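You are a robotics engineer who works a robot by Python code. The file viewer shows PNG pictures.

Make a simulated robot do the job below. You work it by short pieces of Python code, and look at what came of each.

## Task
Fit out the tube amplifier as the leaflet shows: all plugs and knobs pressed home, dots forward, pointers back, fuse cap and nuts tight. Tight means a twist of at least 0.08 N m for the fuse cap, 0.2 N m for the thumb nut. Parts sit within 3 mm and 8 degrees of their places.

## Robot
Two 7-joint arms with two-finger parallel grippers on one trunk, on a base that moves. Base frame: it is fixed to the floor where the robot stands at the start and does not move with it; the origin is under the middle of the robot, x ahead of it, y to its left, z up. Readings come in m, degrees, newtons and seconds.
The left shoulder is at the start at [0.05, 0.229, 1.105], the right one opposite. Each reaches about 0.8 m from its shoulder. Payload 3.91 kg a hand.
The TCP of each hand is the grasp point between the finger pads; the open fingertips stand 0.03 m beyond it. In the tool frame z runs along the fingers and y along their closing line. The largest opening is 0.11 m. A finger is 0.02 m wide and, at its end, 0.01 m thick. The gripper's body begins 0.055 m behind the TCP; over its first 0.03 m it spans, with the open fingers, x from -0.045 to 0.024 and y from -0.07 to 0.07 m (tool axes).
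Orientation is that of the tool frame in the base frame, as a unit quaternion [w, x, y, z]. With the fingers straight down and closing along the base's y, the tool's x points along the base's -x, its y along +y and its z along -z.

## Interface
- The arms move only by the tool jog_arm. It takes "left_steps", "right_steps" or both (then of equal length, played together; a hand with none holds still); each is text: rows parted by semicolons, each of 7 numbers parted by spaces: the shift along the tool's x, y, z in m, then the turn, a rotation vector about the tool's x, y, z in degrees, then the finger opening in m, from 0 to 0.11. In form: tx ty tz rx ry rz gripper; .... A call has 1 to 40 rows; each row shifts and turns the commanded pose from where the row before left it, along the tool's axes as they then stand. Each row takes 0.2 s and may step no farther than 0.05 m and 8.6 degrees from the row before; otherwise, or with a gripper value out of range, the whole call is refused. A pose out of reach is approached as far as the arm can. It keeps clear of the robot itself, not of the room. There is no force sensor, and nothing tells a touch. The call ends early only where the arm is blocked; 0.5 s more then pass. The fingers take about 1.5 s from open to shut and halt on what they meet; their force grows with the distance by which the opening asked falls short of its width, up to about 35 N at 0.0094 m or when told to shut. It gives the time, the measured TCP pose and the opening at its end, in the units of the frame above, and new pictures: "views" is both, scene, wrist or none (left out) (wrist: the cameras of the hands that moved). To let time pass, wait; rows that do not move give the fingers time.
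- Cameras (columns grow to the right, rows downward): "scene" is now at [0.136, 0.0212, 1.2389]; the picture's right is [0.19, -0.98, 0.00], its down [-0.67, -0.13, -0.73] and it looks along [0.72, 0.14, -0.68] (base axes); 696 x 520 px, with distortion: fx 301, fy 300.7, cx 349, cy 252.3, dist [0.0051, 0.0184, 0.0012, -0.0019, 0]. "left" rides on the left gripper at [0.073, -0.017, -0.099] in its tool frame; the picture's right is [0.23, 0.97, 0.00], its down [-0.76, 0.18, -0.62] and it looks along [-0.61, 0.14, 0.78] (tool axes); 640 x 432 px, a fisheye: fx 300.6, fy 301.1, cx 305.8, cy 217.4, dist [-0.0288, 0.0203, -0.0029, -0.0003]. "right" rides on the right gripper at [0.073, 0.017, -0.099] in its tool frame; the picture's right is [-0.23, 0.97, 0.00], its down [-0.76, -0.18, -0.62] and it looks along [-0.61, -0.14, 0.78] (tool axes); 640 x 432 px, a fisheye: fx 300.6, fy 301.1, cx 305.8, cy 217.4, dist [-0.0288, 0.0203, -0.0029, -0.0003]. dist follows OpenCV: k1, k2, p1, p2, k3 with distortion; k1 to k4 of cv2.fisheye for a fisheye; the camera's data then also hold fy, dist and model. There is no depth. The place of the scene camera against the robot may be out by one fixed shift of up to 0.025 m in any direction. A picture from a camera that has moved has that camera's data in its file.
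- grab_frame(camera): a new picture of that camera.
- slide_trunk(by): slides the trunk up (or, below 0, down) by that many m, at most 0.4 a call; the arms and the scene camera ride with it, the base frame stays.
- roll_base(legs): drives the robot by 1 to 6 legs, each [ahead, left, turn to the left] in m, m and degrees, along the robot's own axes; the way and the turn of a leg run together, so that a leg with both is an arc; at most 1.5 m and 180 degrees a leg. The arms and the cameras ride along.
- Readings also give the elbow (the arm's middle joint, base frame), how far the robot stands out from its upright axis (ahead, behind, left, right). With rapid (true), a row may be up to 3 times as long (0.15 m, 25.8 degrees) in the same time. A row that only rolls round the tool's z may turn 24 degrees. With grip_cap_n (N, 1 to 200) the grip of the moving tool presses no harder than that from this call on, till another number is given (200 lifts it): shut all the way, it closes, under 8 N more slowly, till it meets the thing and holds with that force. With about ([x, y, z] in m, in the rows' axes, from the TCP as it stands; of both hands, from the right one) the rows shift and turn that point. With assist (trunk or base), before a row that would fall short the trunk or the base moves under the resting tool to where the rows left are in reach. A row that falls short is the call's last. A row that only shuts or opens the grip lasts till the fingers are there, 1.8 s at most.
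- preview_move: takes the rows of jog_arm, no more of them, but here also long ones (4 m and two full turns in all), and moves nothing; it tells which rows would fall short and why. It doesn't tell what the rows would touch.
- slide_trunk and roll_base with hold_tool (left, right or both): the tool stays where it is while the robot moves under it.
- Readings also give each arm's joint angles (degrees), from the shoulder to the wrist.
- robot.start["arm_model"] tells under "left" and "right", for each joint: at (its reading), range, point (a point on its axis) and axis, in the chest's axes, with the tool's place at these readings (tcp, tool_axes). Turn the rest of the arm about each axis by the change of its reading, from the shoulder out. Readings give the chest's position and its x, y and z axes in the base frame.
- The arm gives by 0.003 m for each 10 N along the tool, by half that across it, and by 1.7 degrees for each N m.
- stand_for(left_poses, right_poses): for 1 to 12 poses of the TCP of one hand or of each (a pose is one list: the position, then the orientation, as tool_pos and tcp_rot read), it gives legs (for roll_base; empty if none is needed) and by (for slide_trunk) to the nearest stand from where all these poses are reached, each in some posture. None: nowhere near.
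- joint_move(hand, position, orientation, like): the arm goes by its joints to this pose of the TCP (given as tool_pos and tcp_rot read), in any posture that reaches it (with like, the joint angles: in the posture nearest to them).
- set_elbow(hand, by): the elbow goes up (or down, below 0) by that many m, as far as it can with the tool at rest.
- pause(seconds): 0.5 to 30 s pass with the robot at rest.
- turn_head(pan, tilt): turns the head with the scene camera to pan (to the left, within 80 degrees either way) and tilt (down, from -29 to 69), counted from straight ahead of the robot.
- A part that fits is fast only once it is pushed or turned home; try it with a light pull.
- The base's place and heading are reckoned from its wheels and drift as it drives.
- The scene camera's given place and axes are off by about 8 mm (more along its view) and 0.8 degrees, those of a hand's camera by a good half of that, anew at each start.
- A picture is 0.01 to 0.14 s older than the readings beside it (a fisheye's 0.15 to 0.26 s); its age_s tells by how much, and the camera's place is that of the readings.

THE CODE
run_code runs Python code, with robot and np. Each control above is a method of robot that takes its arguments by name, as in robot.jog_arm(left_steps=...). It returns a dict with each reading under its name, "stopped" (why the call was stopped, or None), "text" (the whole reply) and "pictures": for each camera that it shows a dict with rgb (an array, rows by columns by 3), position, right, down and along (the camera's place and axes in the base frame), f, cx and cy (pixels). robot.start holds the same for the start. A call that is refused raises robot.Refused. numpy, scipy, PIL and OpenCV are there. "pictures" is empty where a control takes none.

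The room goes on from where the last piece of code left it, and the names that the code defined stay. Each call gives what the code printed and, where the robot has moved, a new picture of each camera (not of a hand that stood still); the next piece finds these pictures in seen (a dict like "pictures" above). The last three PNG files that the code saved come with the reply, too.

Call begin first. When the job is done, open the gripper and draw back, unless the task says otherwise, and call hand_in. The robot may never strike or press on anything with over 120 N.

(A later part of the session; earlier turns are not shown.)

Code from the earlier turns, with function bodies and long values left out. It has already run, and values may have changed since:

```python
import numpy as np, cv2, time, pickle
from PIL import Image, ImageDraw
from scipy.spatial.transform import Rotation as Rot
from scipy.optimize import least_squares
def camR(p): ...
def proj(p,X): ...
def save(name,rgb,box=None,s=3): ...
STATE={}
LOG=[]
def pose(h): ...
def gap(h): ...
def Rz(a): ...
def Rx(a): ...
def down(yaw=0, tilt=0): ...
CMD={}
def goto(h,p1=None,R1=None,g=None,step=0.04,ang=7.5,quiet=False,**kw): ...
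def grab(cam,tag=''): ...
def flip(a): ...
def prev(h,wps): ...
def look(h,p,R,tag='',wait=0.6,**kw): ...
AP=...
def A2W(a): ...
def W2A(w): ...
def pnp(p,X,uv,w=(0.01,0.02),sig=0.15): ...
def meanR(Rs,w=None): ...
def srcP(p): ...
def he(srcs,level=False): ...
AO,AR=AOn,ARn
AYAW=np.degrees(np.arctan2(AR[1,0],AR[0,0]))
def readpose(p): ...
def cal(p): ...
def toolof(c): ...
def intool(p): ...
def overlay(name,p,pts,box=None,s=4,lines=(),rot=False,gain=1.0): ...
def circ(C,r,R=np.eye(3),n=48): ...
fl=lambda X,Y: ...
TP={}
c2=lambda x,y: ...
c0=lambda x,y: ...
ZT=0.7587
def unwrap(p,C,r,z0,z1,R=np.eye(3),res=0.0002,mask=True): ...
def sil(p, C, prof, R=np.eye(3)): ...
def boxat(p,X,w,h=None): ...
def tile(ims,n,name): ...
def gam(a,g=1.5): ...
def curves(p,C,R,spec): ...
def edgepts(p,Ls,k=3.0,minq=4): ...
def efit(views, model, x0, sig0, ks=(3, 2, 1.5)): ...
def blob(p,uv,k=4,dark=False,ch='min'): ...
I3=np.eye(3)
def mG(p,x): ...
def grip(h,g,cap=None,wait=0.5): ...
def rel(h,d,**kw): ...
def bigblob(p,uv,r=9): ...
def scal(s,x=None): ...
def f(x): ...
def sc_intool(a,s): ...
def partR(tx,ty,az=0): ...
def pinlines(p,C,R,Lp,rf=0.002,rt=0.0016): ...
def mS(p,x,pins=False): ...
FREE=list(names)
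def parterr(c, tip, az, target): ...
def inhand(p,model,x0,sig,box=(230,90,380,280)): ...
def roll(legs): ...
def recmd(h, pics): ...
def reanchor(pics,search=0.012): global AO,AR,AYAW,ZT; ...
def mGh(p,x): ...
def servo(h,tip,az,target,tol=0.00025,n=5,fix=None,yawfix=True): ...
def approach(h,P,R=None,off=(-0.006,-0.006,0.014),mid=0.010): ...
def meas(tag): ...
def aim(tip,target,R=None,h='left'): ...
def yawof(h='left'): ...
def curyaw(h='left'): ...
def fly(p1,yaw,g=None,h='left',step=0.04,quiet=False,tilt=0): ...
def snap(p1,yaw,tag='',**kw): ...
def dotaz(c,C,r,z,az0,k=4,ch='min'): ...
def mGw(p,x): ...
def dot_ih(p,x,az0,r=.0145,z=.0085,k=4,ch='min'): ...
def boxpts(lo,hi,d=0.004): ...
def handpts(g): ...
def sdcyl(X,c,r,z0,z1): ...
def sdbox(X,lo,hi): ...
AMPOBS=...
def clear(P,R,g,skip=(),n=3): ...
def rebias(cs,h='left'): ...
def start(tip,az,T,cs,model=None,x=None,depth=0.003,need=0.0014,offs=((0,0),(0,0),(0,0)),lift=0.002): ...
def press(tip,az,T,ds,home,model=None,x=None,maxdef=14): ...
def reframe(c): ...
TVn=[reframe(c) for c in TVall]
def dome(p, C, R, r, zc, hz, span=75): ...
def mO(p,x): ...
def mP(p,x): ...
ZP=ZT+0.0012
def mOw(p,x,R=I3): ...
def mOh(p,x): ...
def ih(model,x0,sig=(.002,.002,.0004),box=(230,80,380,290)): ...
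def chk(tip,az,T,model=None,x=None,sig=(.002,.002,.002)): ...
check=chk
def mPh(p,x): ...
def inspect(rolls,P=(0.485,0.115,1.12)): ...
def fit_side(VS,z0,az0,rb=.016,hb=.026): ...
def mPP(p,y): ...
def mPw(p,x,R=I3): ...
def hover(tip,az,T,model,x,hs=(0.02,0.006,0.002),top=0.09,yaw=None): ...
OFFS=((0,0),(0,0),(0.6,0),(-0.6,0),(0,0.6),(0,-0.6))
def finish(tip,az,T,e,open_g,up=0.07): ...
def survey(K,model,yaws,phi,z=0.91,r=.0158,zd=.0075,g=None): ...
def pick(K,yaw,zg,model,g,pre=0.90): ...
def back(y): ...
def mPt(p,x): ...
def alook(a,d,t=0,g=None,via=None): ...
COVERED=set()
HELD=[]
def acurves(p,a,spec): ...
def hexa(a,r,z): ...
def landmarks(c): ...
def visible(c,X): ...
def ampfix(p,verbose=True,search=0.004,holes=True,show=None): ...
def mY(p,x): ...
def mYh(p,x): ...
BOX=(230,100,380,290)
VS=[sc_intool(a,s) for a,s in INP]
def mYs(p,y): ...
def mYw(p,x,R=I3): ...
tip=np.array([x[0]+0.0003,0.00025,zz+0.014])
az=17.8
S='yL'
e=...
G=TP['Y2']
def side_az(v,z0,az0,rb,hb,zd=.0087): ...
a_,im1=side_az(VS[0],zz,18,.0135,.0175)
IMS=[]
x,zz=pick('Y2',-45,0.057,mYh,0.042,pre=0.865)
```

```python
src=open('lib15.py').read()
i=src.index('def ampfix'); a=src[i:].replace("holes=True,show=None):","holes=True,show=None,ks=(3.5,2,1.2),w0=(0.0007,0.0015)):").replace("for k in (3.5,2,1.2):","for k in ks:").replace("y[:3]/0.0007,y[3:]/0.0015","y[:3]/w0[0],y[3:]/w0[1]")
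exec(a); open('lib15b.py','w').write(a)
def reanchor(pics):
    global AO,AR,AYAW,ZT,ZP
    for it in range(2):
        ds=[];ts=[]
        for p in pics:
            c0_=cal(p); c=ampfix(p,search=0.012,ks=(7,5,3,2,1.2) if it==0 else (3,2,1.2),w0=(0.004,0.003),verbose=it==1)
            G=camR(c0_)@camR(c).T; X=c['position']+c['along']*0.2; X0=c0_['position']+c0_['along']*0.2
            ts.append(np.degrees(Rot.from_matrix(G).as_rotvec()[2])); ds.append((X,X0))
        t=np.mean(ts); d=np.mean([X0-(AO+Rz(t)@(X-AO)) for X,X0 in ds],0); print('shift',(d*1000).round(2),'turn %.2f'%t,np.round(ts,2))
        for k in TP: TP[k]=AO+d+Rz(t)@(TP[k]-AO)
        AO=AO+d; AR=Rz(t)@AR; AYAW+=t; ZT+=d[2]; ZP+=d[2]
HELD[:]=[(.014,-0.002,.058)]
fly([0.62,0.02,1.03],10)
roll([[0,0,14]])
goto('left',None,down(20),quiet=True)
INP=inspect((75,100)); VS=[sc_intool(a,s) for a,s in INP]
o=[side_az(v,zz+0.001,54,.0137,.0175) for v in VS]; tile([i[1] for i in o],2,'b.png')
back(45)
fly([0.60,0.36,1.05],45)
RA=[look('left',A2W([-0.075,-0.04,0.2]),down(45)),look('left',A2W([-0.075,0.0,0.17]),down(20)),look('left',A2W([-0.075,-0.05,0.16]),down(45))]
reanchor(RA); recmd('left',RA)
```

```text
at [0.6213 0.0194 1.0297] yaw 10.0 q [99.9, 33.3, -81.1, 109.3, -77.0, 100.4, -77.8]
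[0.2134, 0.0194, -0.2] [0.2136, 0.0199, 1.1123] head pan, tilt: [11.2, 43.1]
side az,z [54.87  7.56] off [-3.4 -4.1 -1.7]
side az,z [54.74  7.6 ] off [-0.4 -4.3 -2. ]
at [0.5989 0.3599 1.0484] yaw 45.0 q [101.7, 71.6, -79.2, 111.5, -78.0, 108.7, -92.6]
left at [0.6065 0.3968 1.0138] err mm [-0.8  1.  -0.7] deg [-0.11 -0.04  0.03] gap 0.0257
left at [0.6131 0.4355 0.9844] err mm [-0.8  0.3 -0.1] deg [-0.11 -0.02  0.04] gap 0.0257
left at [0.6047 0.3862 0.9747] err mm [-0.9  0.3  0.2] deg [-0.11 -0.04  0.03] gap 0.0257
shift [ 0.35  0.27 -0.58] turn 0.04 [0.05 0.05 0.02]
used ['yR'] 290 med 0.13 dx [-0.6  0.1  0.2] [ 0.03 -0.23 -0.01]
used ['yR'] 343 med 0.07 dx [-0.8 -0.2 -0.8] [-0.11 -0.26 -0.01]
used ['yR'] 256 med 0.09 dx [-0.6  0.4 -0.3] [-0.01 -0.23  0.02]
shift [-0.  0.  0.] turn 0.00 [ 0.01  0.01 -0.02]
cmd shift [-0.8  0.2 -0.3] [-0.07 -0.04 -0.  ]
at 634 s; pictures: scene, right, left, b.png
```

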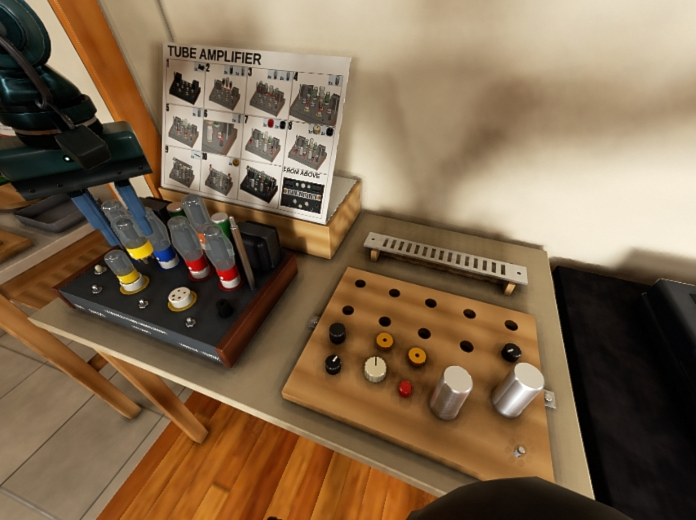

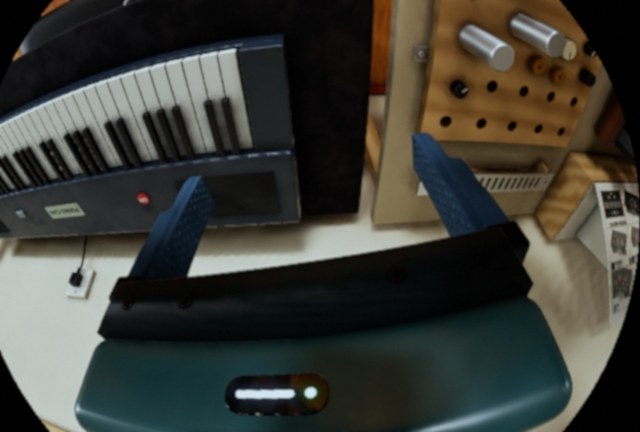

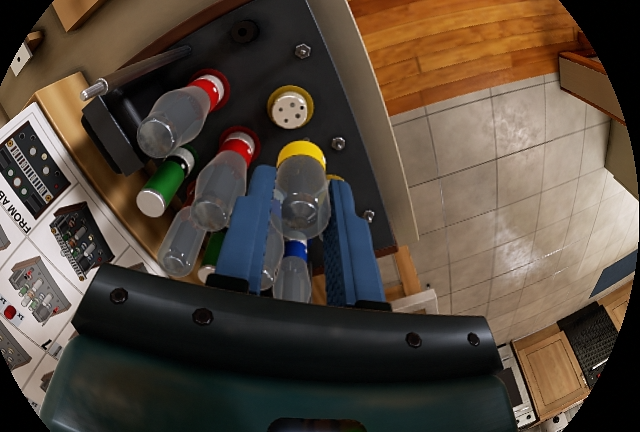

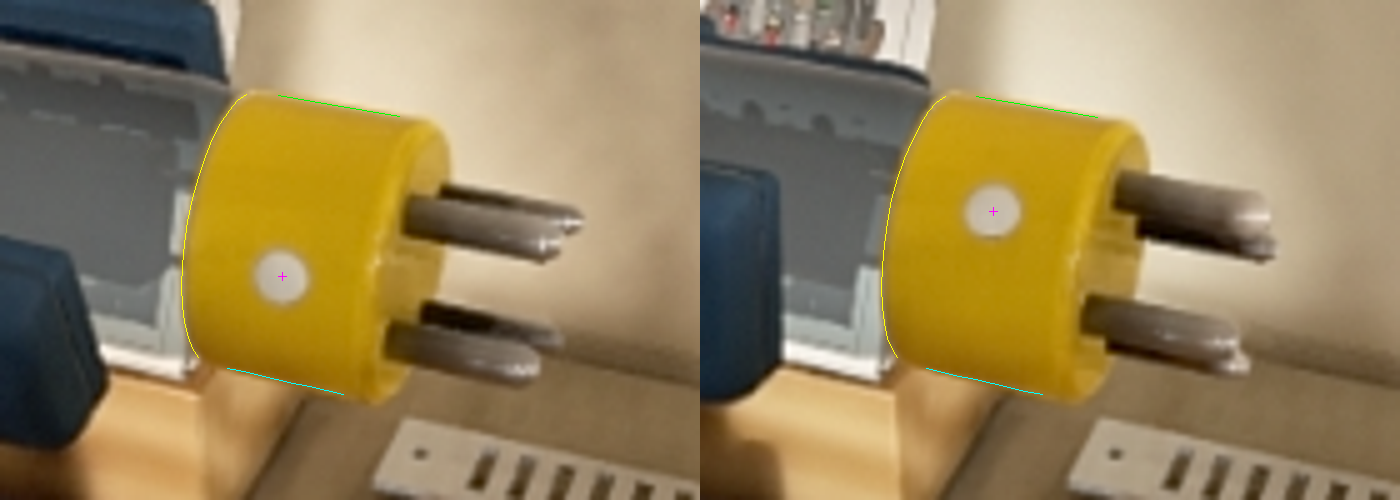

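```python
IMS=[]; p,x=ih(mYh,[0,0,0.058],box=BOX)
tip=x+np.array([0.0006,0.00015,0.0142]); az=54.5; S='yR'
cs=hover(tip,az,AP[S],mYh,x,hs=(0.03,0.015,0.005),top=0.08)
if start(tip,az,AP[S],cs,mYh,x,offs=OFFS,need=0.0018):
    e=press(tip,az,AP[S],(8,14,18,21,23),15.3,mYh,x,maxdef=7.5)
tile(IMS[-3:],4,'c.png')
```

```text
in hand [ 1.24  0.04 56.8 ] 0.31 gap 0.0257
tip-target mm [ 1.14  0.53 28.43] yaw err -0.18 lean [-0.19  0.13] | cmd-actual z 1.6
tip-target mm [ 1.7   0.36 14.21] yaw err -0.15 lean [-0.16  0.09] | cmd-actual z 0.8
tip-target mm [1.34 0.37 4.38] yaw err -0.17 lean [-0.09  0.12] | cmd-actual z 0.6
   in hand [ 0.87  0.17 57.3 ]
used [] 262 med 0.16 dx [ 0.3  0.2 -0.9] [ 0.01  0.07 -0.09]
[83.3, 74.8, -87.2, 110.4, -92.9, 87.1, -99.4] 0.15538469857660525
rebias [ 1.29  0.36 -0.99]
tip-target mm [-0.35  0.23 -2.83] yaw err -0.14 lean [-0.15  0.1 ] | cmd-actual z -0.2
   in hand [ 0.96  0.1  57.12]
tip-target mm [-0.16  0.21 -7.57] yaw err -0.15 lean [-0.17  0.06] | cmd-actual z -0.4
   in hand [ 0.97  0.12 57.13]
tip-target mm [ -0.31  -0.21 -13.5 ] yaw err -0.16 lean [-0.04  0.  ] | cmd-actual z -0.5
   in hand [ 0.86  0.1  57.3 ]
tip-target mm [ -0.3   -0.23 -13.48] yaw err -0.16 lean [-0.11  0.05] | cmd-actual z -4.5
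   in hand [ 0.84  0.09 57.28]
tip-target mm [ -0.27  -0.23 -13.44] yaw err -0.12 lean [-0.12  0.01] | cmd-actual z -7.6
   in hand [ 0.9   0.09 57.24]
at 649 s; pictures: scene, left, c.png
```

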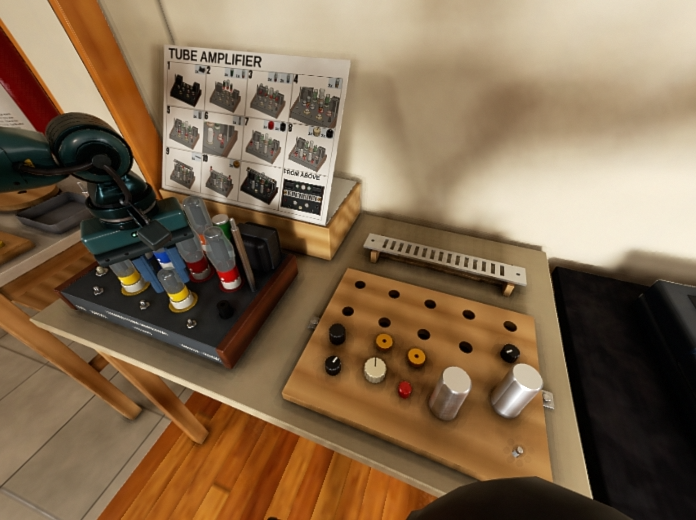

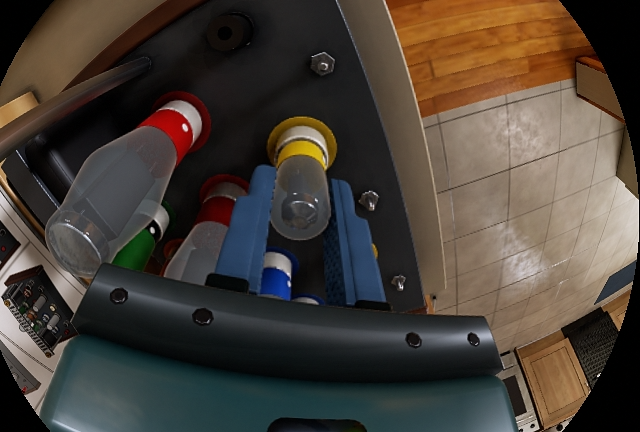

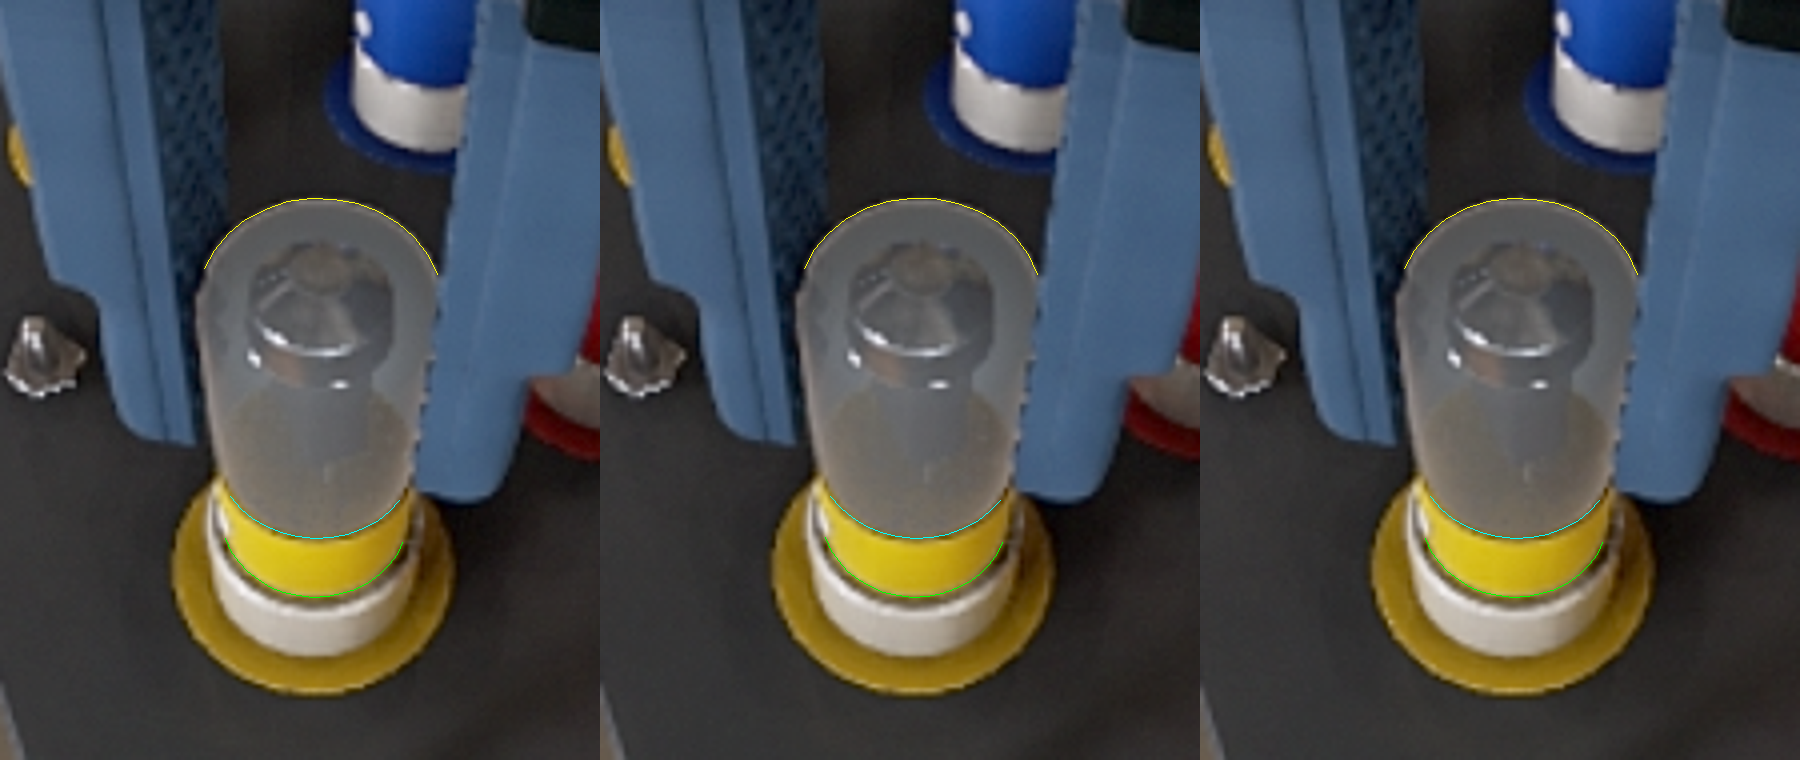

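```python
finish(tip,az,AP[S],e,0.036); FREE.remove(S); AMPOBS[S]=(AP[S][:2],[(.014,0,.06)]); HELD[:]=[]
goto('left',[*CMD['left'][0][:2],1.0],quiet=True)
c1=alook([-125,0,130],10,15,g=0.06); c2_=alook([-125,-10,75],10,20)
for n in ('yL','yR'):
    for c in (c1,c2_): print(n,dotaz(c,A2W(AP[n]),.0141,.0087,AYAW+180,ch=2)[:2],'target',round(AYAW+180,1))
save('a.png',gam(flip(c2_['rgb']),1.3),(130,100,560,400),3.5)
goto('left',A2W([-0.125,-0.01,0.2]),down(AYAW+10),quiet=True,step=0.03)
fly([0.58,0.12,1.0],0,g=0.06)
G=TP['S1']; VSs=[snap([G[0],G[1],0.91],y,quiet=True) for y in (0,60,120)]
def mS(p,x):
    C=[x[0],x[1],ZP]; return curves(p,C,I3,[('c',x[2],0,-70,70),('s',x[2],0.01,x[2],0.07),('c',x[2]-.0005,x[3],100,260)])
V=VSs+[TVn[i] for i in (0,2,3,4)]
xS,inf=efit(V,mS,[G[0],G[1],.019,.082],[.003,.003,.002,.003],ks=(4,3,2,1.5)); print(xS*1000,inf['med'])
tile([overlay(None,c,[],boxat(c,[xS[0],xS[1],ZT+.04],140),3.2,rot=True,gain=1.3,lines=mS(c,xS)) for c in V],4,'b.png')
```

```text
tip-target mm [ -0.29  -0.23 -13.49] yaw err -0.11 lean [-0.11  0.05] | cmd-actual z 2.4
PULL moved -0.05 mm
gap 0.0357
used [] 398 med 0.17 dx [ 0.6  0.6 -0.5] [ 0.05 -0.02 -0.07]
used [] 412 med 0.18 dx [ 1.2  0.2 -0.3] [-0.06 -0.   -0.03]
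yL (array([171.51,   9.95]), 89) target 170.5
yL (array([165.89,   7.81]), 15) target 170.5
yR (array([170.46,   9.81]), 91) target 170.5
yR (array([171.06,   9.33]), 104) target 170.5
at [0.5806 0.1208 1.0006] yaw 0.0 q [93.3, 34.9, -77.5, 117.3, -80.9, 101.8, -96.3]
[542.3115 -49.1121  18.2799  80.1753] 0.32
at 670 s; pictures: scene, left, a.png, b.png
```

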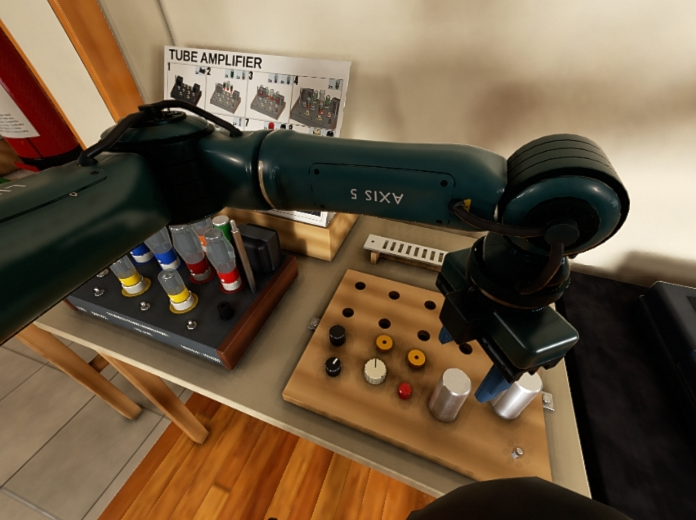

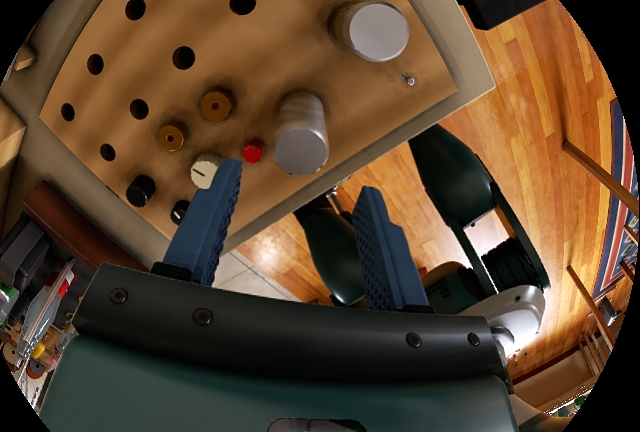

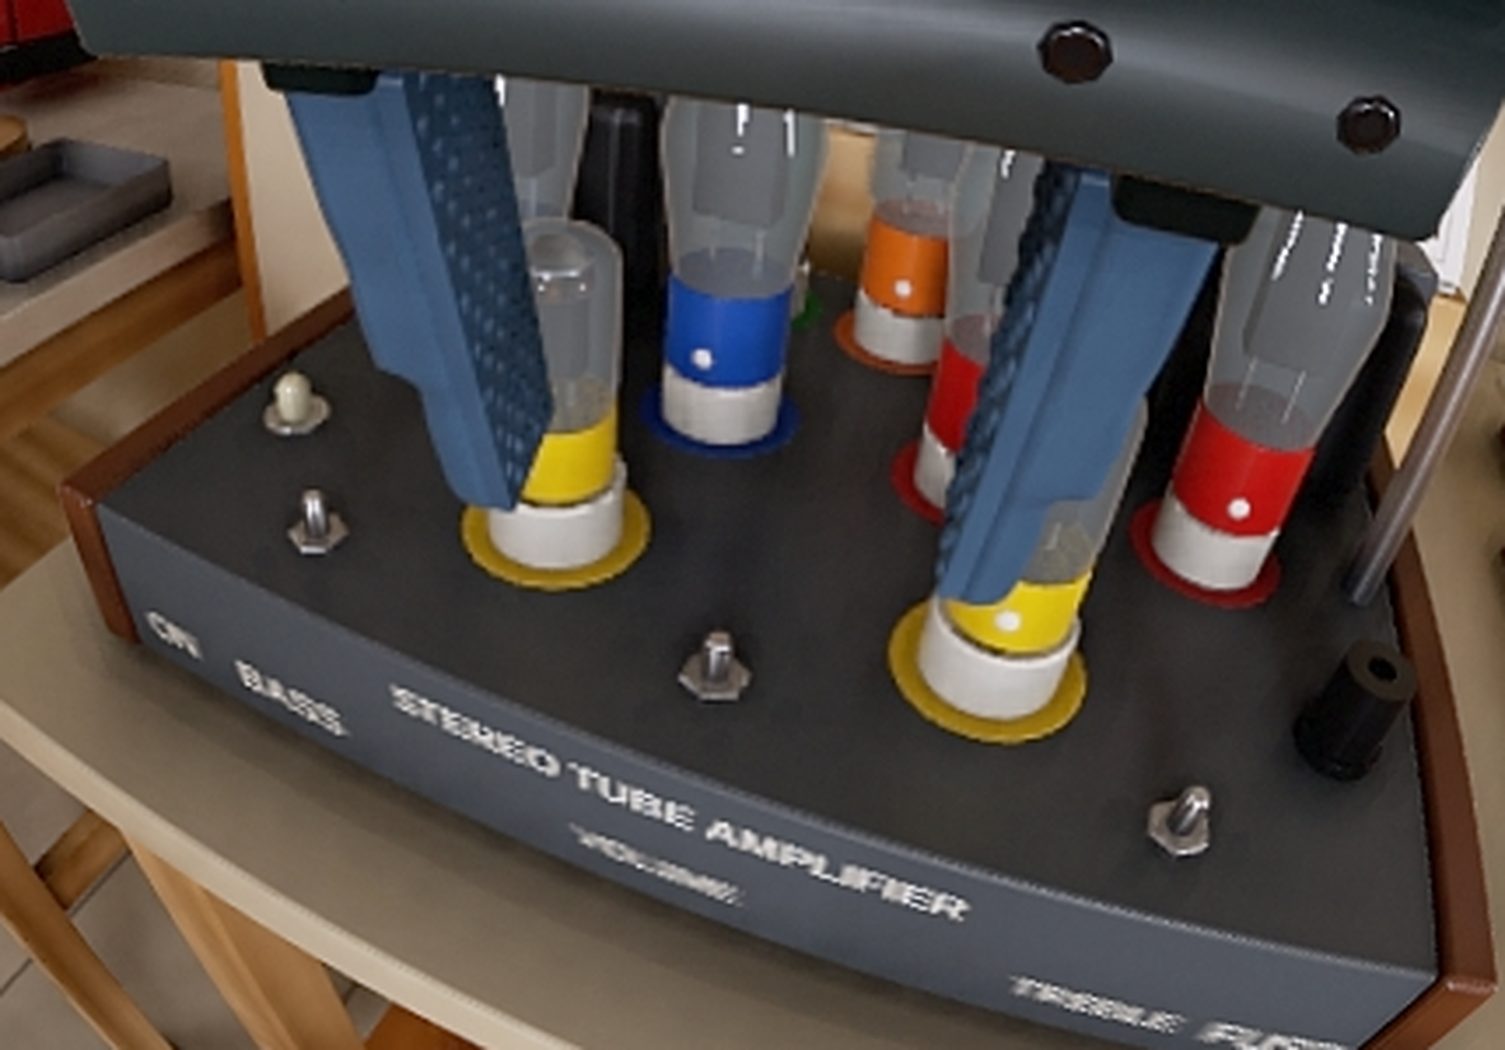

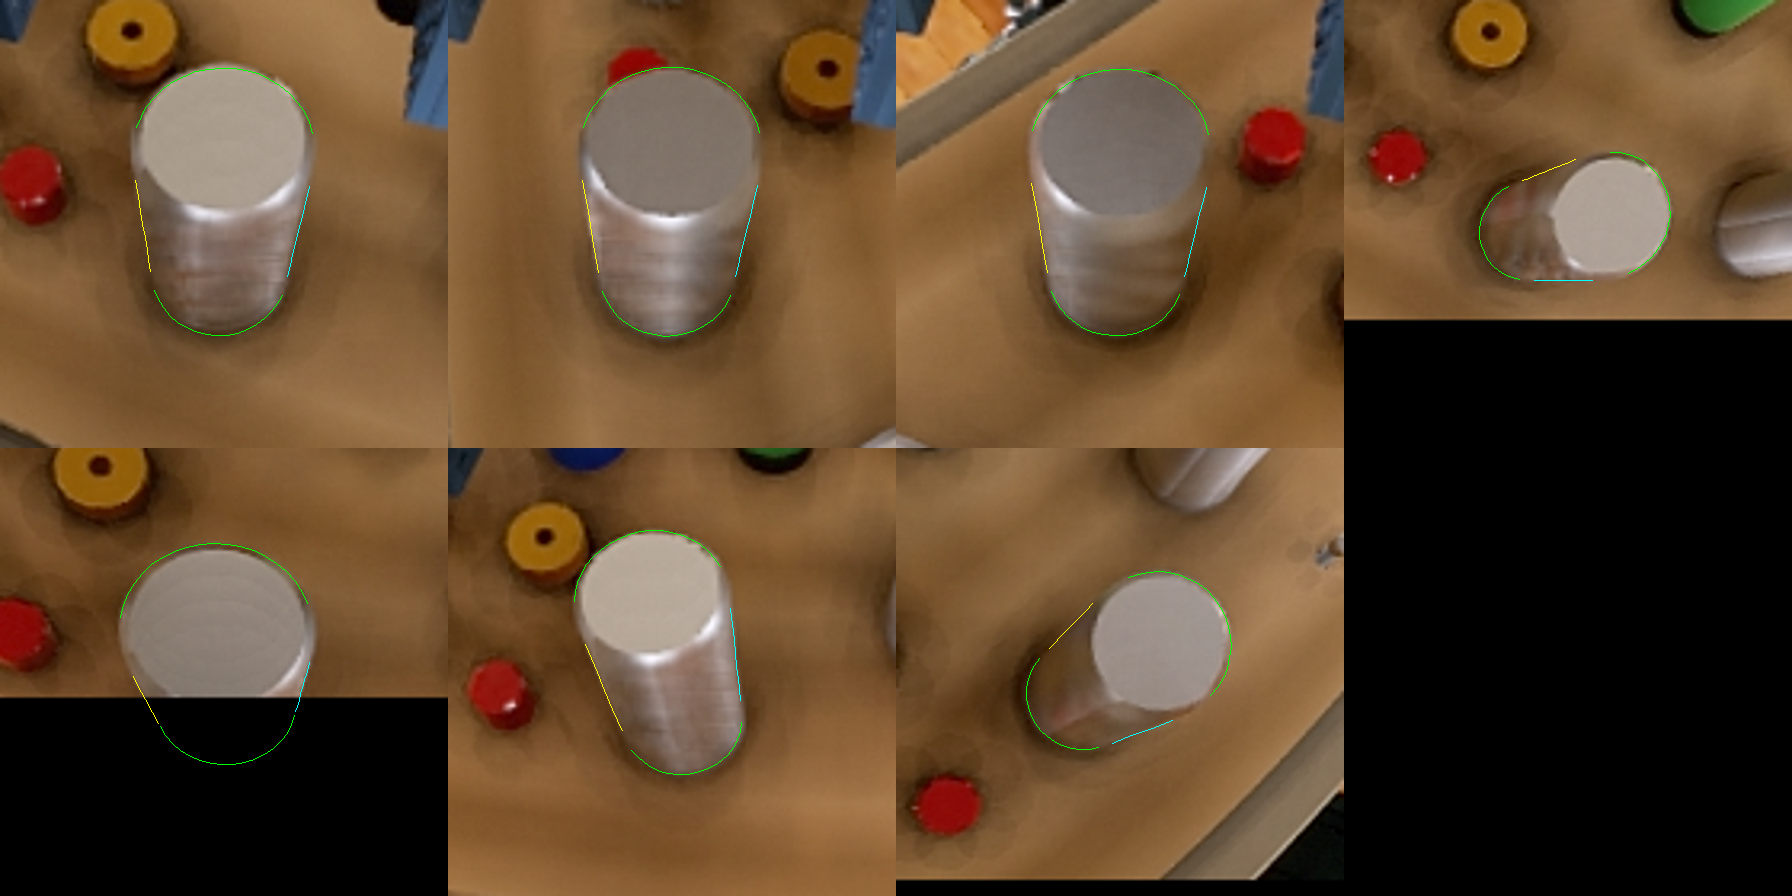

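```python
def mS2(p,x): return curves(p,[xS[0],xS[1],ZP],I3,[('c',x[0],x[1],-180,180)])
yS,inf=efit(V,mS2,[.0163,.082],[.002,.003],ks=(2,1.5)); print(yS*1000,inf['med'])
TP['S1'][:2]=xS[:2]
def mSw(p,x,R=I3): return curves(p,x[:3],R,[('c',.0183,0,-70,70),('s',.0183,0.008,.0183,0.04),('c',yS[0],yS[1],-180,180)])
def mSh(p,x): return mSw(p,x,partR(0,0))
IMS=[]; BOX=(225,90,385,290)
x,zz=pick('S1',10,0.074,mSh,0.052,pre=0.91)
tile(IMS,4,'a.png')
def inspect2(poses):
    out=[]
    goto('left',[0.58,0.14,1.06],Rx(-40)@down(poses[0][0]),quiet=True)
    for y,turn in poses:
        a=look('left',(0.485,0.115,1.12) if turn>-20 else (0.52,0.11,1.15),Rz(turn)@Rx(-90 if turn>-20 else -105)@down(y),'insp',quiet=True); s=grab('scene'); out.append((a,s))
    return out
INP=inspect2([(30,-10),(30,-42)]); VS=[sc_intool(a,s) for a,s in INP]
tile([overlay(None,v,[],boxat(v,[0,0,0.05],220,140),4,gain=1.3,lines=[circ([0,0,zz],.0183)]) for v in VS],2,'b.png')
```

```text
[16.1249 82.6368] 0.42
[(np.float64(24.5), 'finger', 'S2'), (np.float64(28.2), 'finger', 'J'), (np.float64(45.2), 'finger', 'tray')]
in hand [-1.94 -0.72 73.35] 0.29 gap 0.0515
in hand [-0.   -0.76 74.69] 0.27 gap 0.0515
z in tool 74.6
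gap 0.0365
in hand [-0.03  0.04 74.67] 0.25 gap 0.0365
in hand [ 0.64 -0.17 74.08] 0.26 gap 0.0365
at 689 s; pictures: scene, left, b.png
```

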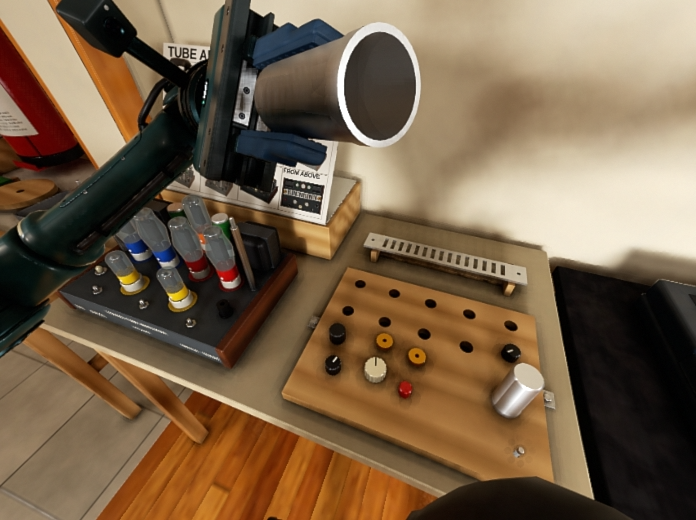

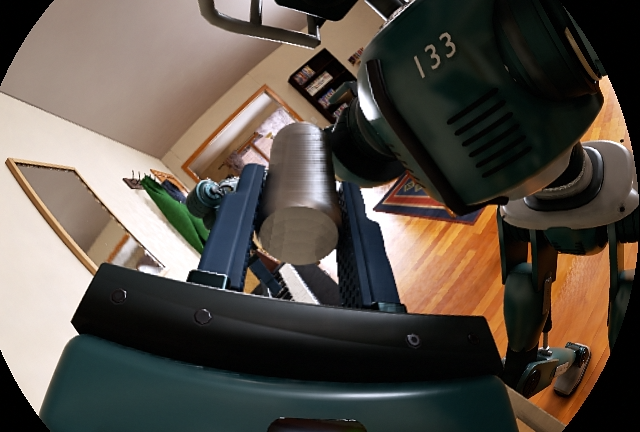

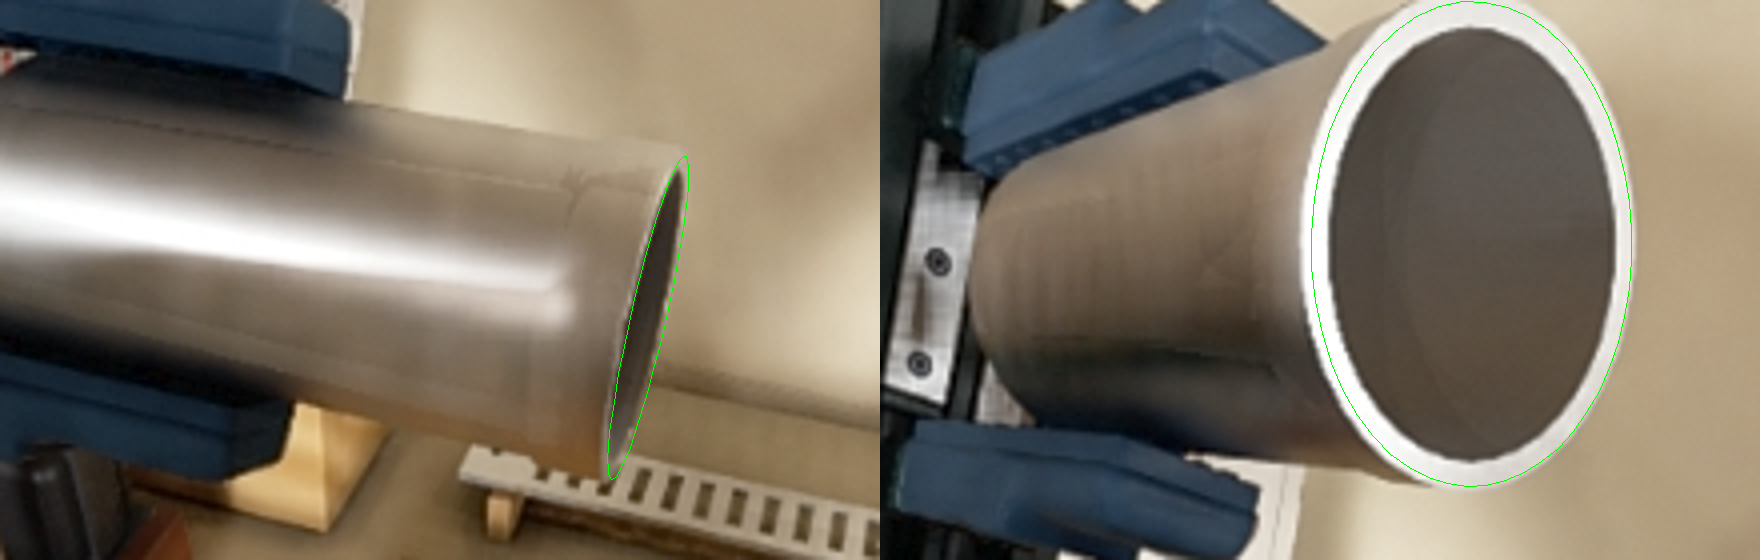

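```python
goto('left',(0.485,0.115,1.12),Rz(-10)@Rx(-90)@down(30),quiet=True); back(20); IMS=[]
p,x=ih(mSh,[0,0,zz],box=BOX)
HELD[:]=[(.019,-0.009,.075)]
tip=np.array([0.0003,0.0002,0.0746]); az=19.5; S='yL'
print(clear(aim(tip,AP[S]+[0,0,-.016],down(AYAW+az)),down(AYAW+az),0.046,skip=['yL']))
fly([0.59,0.40,1.05],AYAW+az,quiet=True)
cs=hover(tip,az,AP[S],mSh,x,hs=(0.07,),top=0.115); rebias(cs)
cs=[]
for hh in (0.045,0.022,0.005):
    goto('left',aim(tip,AP[S]+[0,0,hh]),step=0.006,quiet=True); p,c,e=check(tip,az,AP[S],mSh,x); cs.append(c)
tile(IMS[-3:],4,'a.png')
```

```text
in hand [-0.07  0.19 75.01] 0.21 gap 0.0365
[(np.float64(8.6), 'body', 'b2'), (np.float64(16.7), 'body', 'r1'), (np.float64(18.0), 'body', 'b1')]
tip-target mm [-0.75  0.22 69.88] yaw err 0.20 lean [0.15 0.04] | cmd-actual z 0.1
   in hand [-0.16  0.05 74.9 ]
used [] 392 med 0.08 dx [0.4 1.4 0.4] [-0.03  0.05  0.02]
[93.7, 79.0, -86.4, 95.2, -88.7, 97.2, -153.4] 0.08447048240182059
rebias [-0.51  0.36 -0.12]
tip-target mm [ 1.16 -0.16 45.54] yaw err 0.19 lean [0.13 0.07] | cmd-actual z -0.5
   in hand [-0.09 -0.05 74.82]
tip-target mm [ 0.37 -0.31 21.76] yaw err 0.19 lean [0.16 0.07] | cmd-actual z 0.2
   in hand [-0.28 -0.02 75.07]
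tip-target mm [-0.35  0.37  4.58] yaw err 0.21 lean [0.18 0.08] | cmd-actual z 0.4
   in hand [-0.12 -0.02 74.86]
at 704 s; pictures: scene, left, a.png
```

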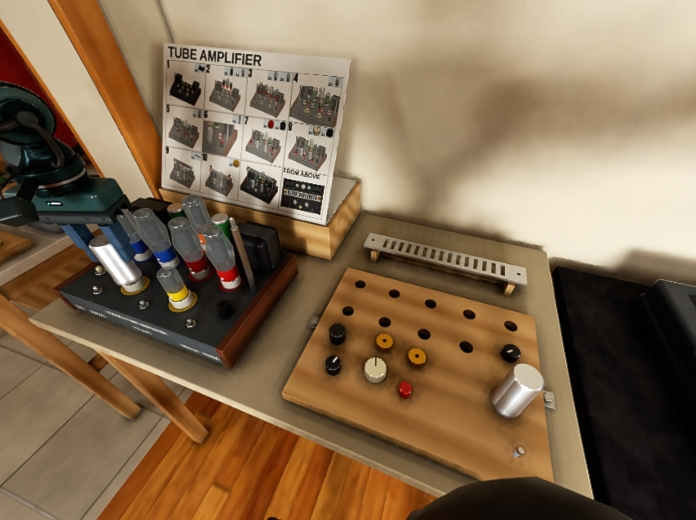

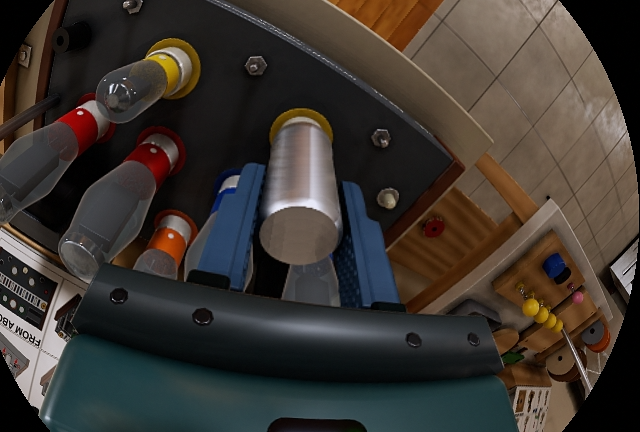

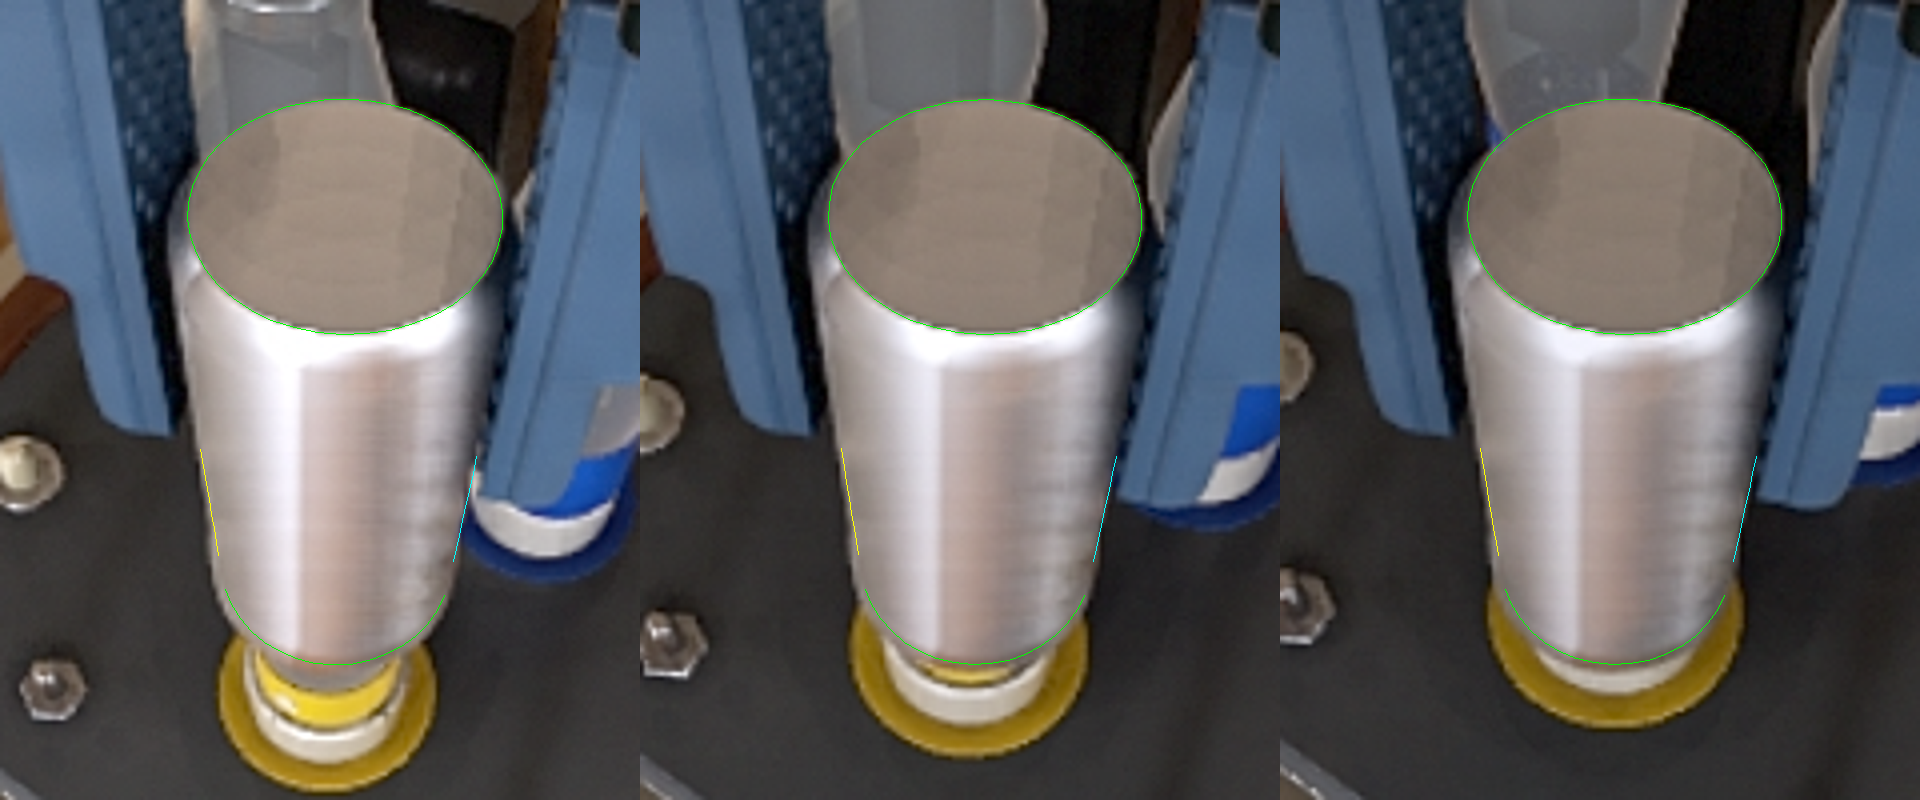

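```python
IMS=[]; COVERED.add(S); tip=np.array([0.0001,0.0002,0.0748])
if start(tip,az,AP[S],cs,mSh,x,offs=OFFS,need=0.0018):
    e=press(tip,az,AP[S],(8,13,17,20,23,25),17.3,mSh,x,maxdef=7.5)
tile(IMS[-3:],4,'c.png')
```

```text
rebias [ 0.6  -0.04 -0.04]
tip-target mm [ 0.64 -0.13 -1.06] yaw err 0.13 lean [-0.02  0.12] | cmd-actual z -1.9
   in hand [-0.22  0.01 74.98]
tip-target mm [ 0.28 -0.02  2.06] yaw err 0.20 lean [0.16 0.08] | cmd-actual z -0.1
rebias [0.13 0.   0.02]
tip-target mm [ 0.54  0.14 -1.09] yaw err 0.21 lean [ 0.1  -0.05] | cmd-actual z -1.9
   in hand [-0.14  0.01 74.87]
tip-target mm [-0.1  -0.08  2.65] yaw err 0.21 lean [0.1  0.11] | cmd-actual z -0.7
rebias [0.01 0.01 0.13]
tip-target mm [ 0.32 -0.18 -1.05] yaw err 0.20 lean [0.12 0.02] | cmd-actual z -1.9
   in hand [-0.13 -0.01 74.87]
tip-target mm [ 0.42 -1.29  2.11] yaw err 0.20 lean [0.15 0.09] | cmd-actual z -0.1
rebias [-0.03 -0.19  0.02]
tip-target mm [-0.54 -0.67 -1.16] yaw err 0.22 lean [0.1  0.02] | cmd-actual z -1.8
   in hand [-0.07  0.01 74.79]
tip-target mm [-0.29  0.24  2.06] yaw err 0.19 lean [0.13 0.09] | cmd-actual z -0.1
rebias [0.08 0.04 0.01]
tip-target mm [-0.25  0.98 -1.12] yaw err 0.22 lean [0.08 0.04] | cmd-actual z -1.9
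   in hand [-0.2   0.05 74.94]
tip-target mm [-0.18 -0.03  2.54] yaw err 0.19 lean [0.12 0.11] | cmd-actual z -0.5
rebias [-0.01 -0.06  0.07]
tip-target mm [-0.53 -0.21 -1.13] yaw err 0.19 lean [0.09 0.04] | cmd-actual z -1.9
   in hand [-0.07  0.01 74.79]
tip-target mm [-0.84 -0.21  2.82] yaw err 0.21 lean [0.12 0.08] | cmd-actual z -0.8
at 724 s; pictures: scene, c.png
```

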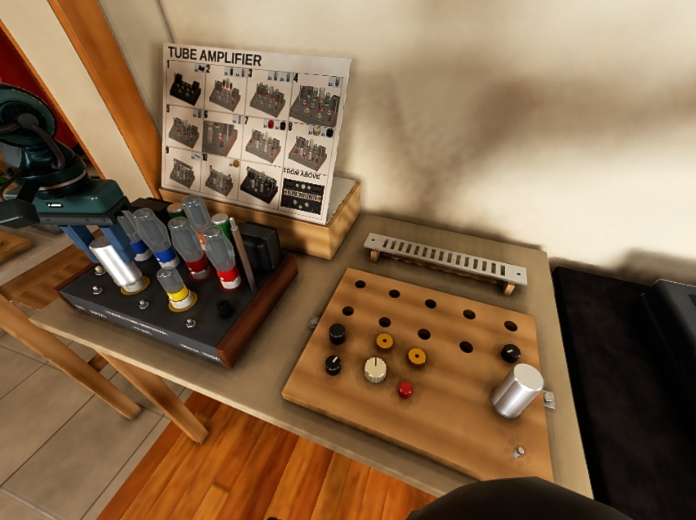

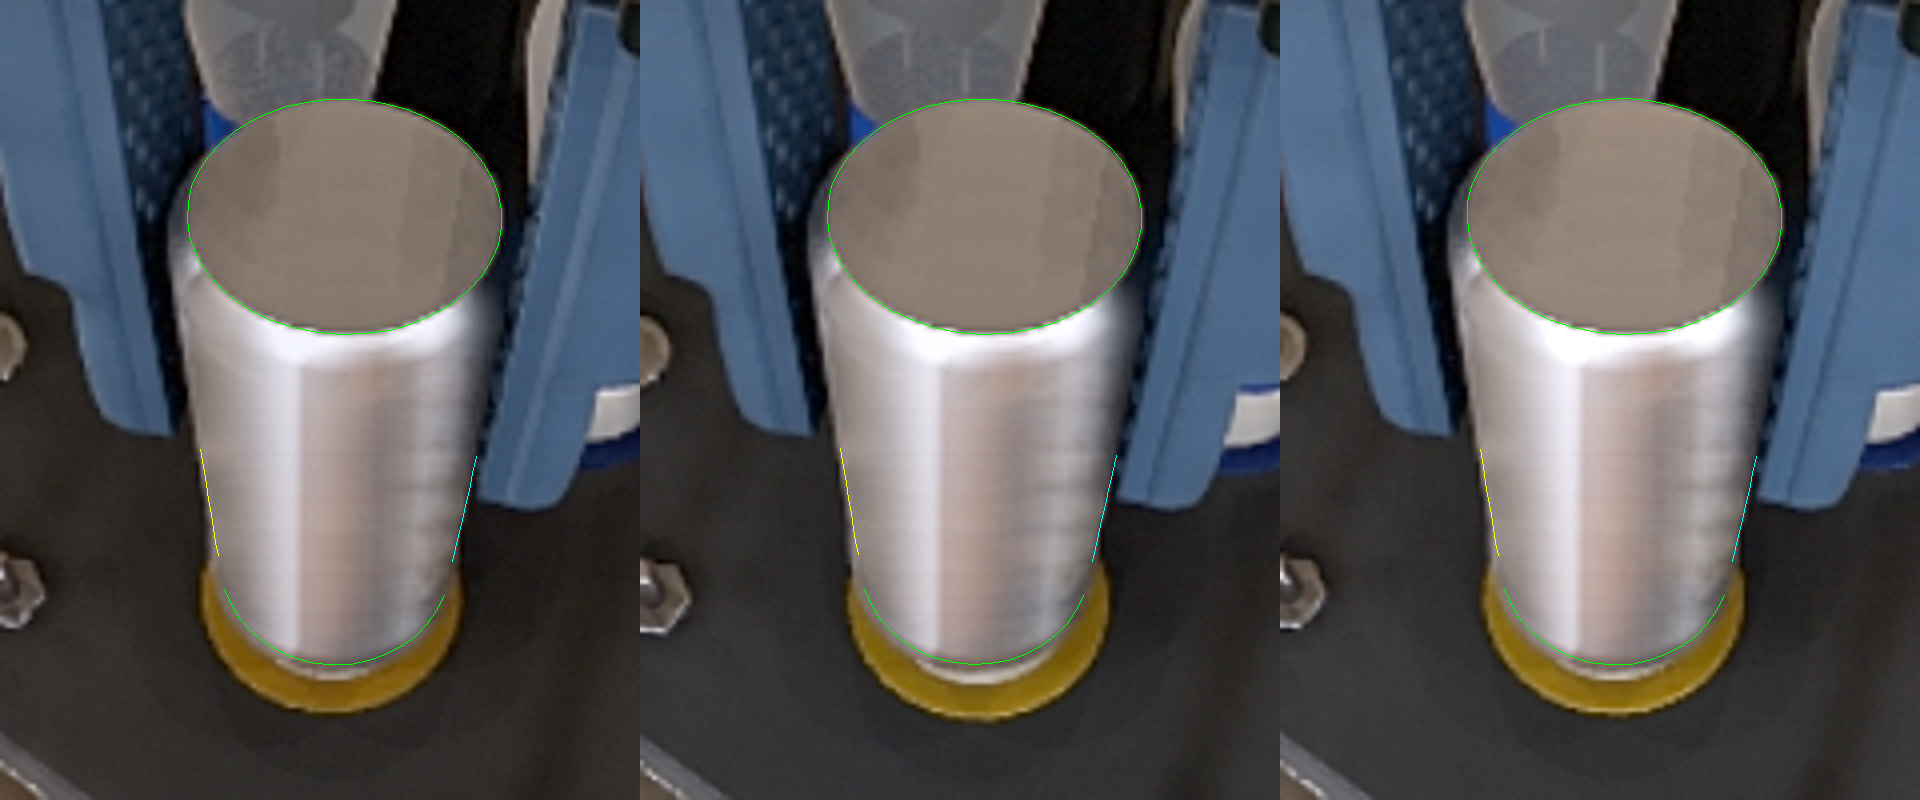

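```python
import inspect as _insp
p=grab('left'); c=ampfix(p); e,ye,z=parterr(c,tip,az,AP['yL'])
print(x,yS,gap('left'),STATE['left_joint angles'])
L=acurves(c,AP['yL'],[('c',.016,0,-180,180),('c',.016,-.016,-180,180),('c',.022,-.016,-180,180)])
overlay('a.png',c,[],(200,60,420,300),4,lines=[],rot=True,gain=1.4)
overlay('b.png',c,[],(200,60,420,300),4,lines=L,rot=True,gain=1.4)
s_=grab('scene'); Image.fromarray(s_['rgb']).resize((1392,1040),Image.BICUBIC).save('c.png')
print(len(LOG), [ (q['i'],q['cam'],q['tag']) for q in LOG if q['tag'] and q['tag'] not in('front','insp')][:80])
```

```text
used [] 321 med 0.11 dx [ 0.2  1.2 -0.7] [0.   0.03 0.02]
tip-target mm [-0.85 -0.21  2.82] yaw err 0.21 lean [0.12 0.08] | cmd-actual z -0.8
[-0.0001  0.0002  0.075 ] [0.0161 0.0826] 0.0365 [85.0, 79.4, -88.4, 95.7, -91.2, 86.9, -153.3]
327 [(0, 'left', 'leaf'), (1, 'left', 'leaf'), (2, 'left', 'leaf'), (3, 'left', 'leaf'), (4, 'left', 'leaf'), (5, 'left', 'leaf'), (6, 'left', 'amp'), (7, 'left', 'amp'), (8, 'left', 'amp'), (9, 'left', 'amp'), (10, 'left', 'amp'), (11, 'left', 'amp'), (12, 'left', 'amp'), (13, 'left', 'amp'), (14, 'left', 'amp'), (15, 'left', 'amp'), (16, 'left', 'amp'), (17, 'left', 'amp'), (18, 'left', 'amp'), (19, 'left', 'amp'), (20, 'left', 'amp'), (21, 'left', 'amp'), (22, 'left', 'tray'), (23, 'left', 'tray'), (24, 'left', 'tray'), (25, 'left', 'tray'), (26, 'left', 'tray'), (27, 'left', 'tray'), (28, 'left', 'tray'), (29, 'left', 'G1'), (30, 'left', 'G1'), (31, 'left', 'G1'), (32, 'left', 'G1 closed'), (33, 'left', 'G1 up'), (34, 'left', 'G1 up'), (55, 'left', 'G1 over')]
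at 724 s; pictures: a.png, b.png, c.png
```

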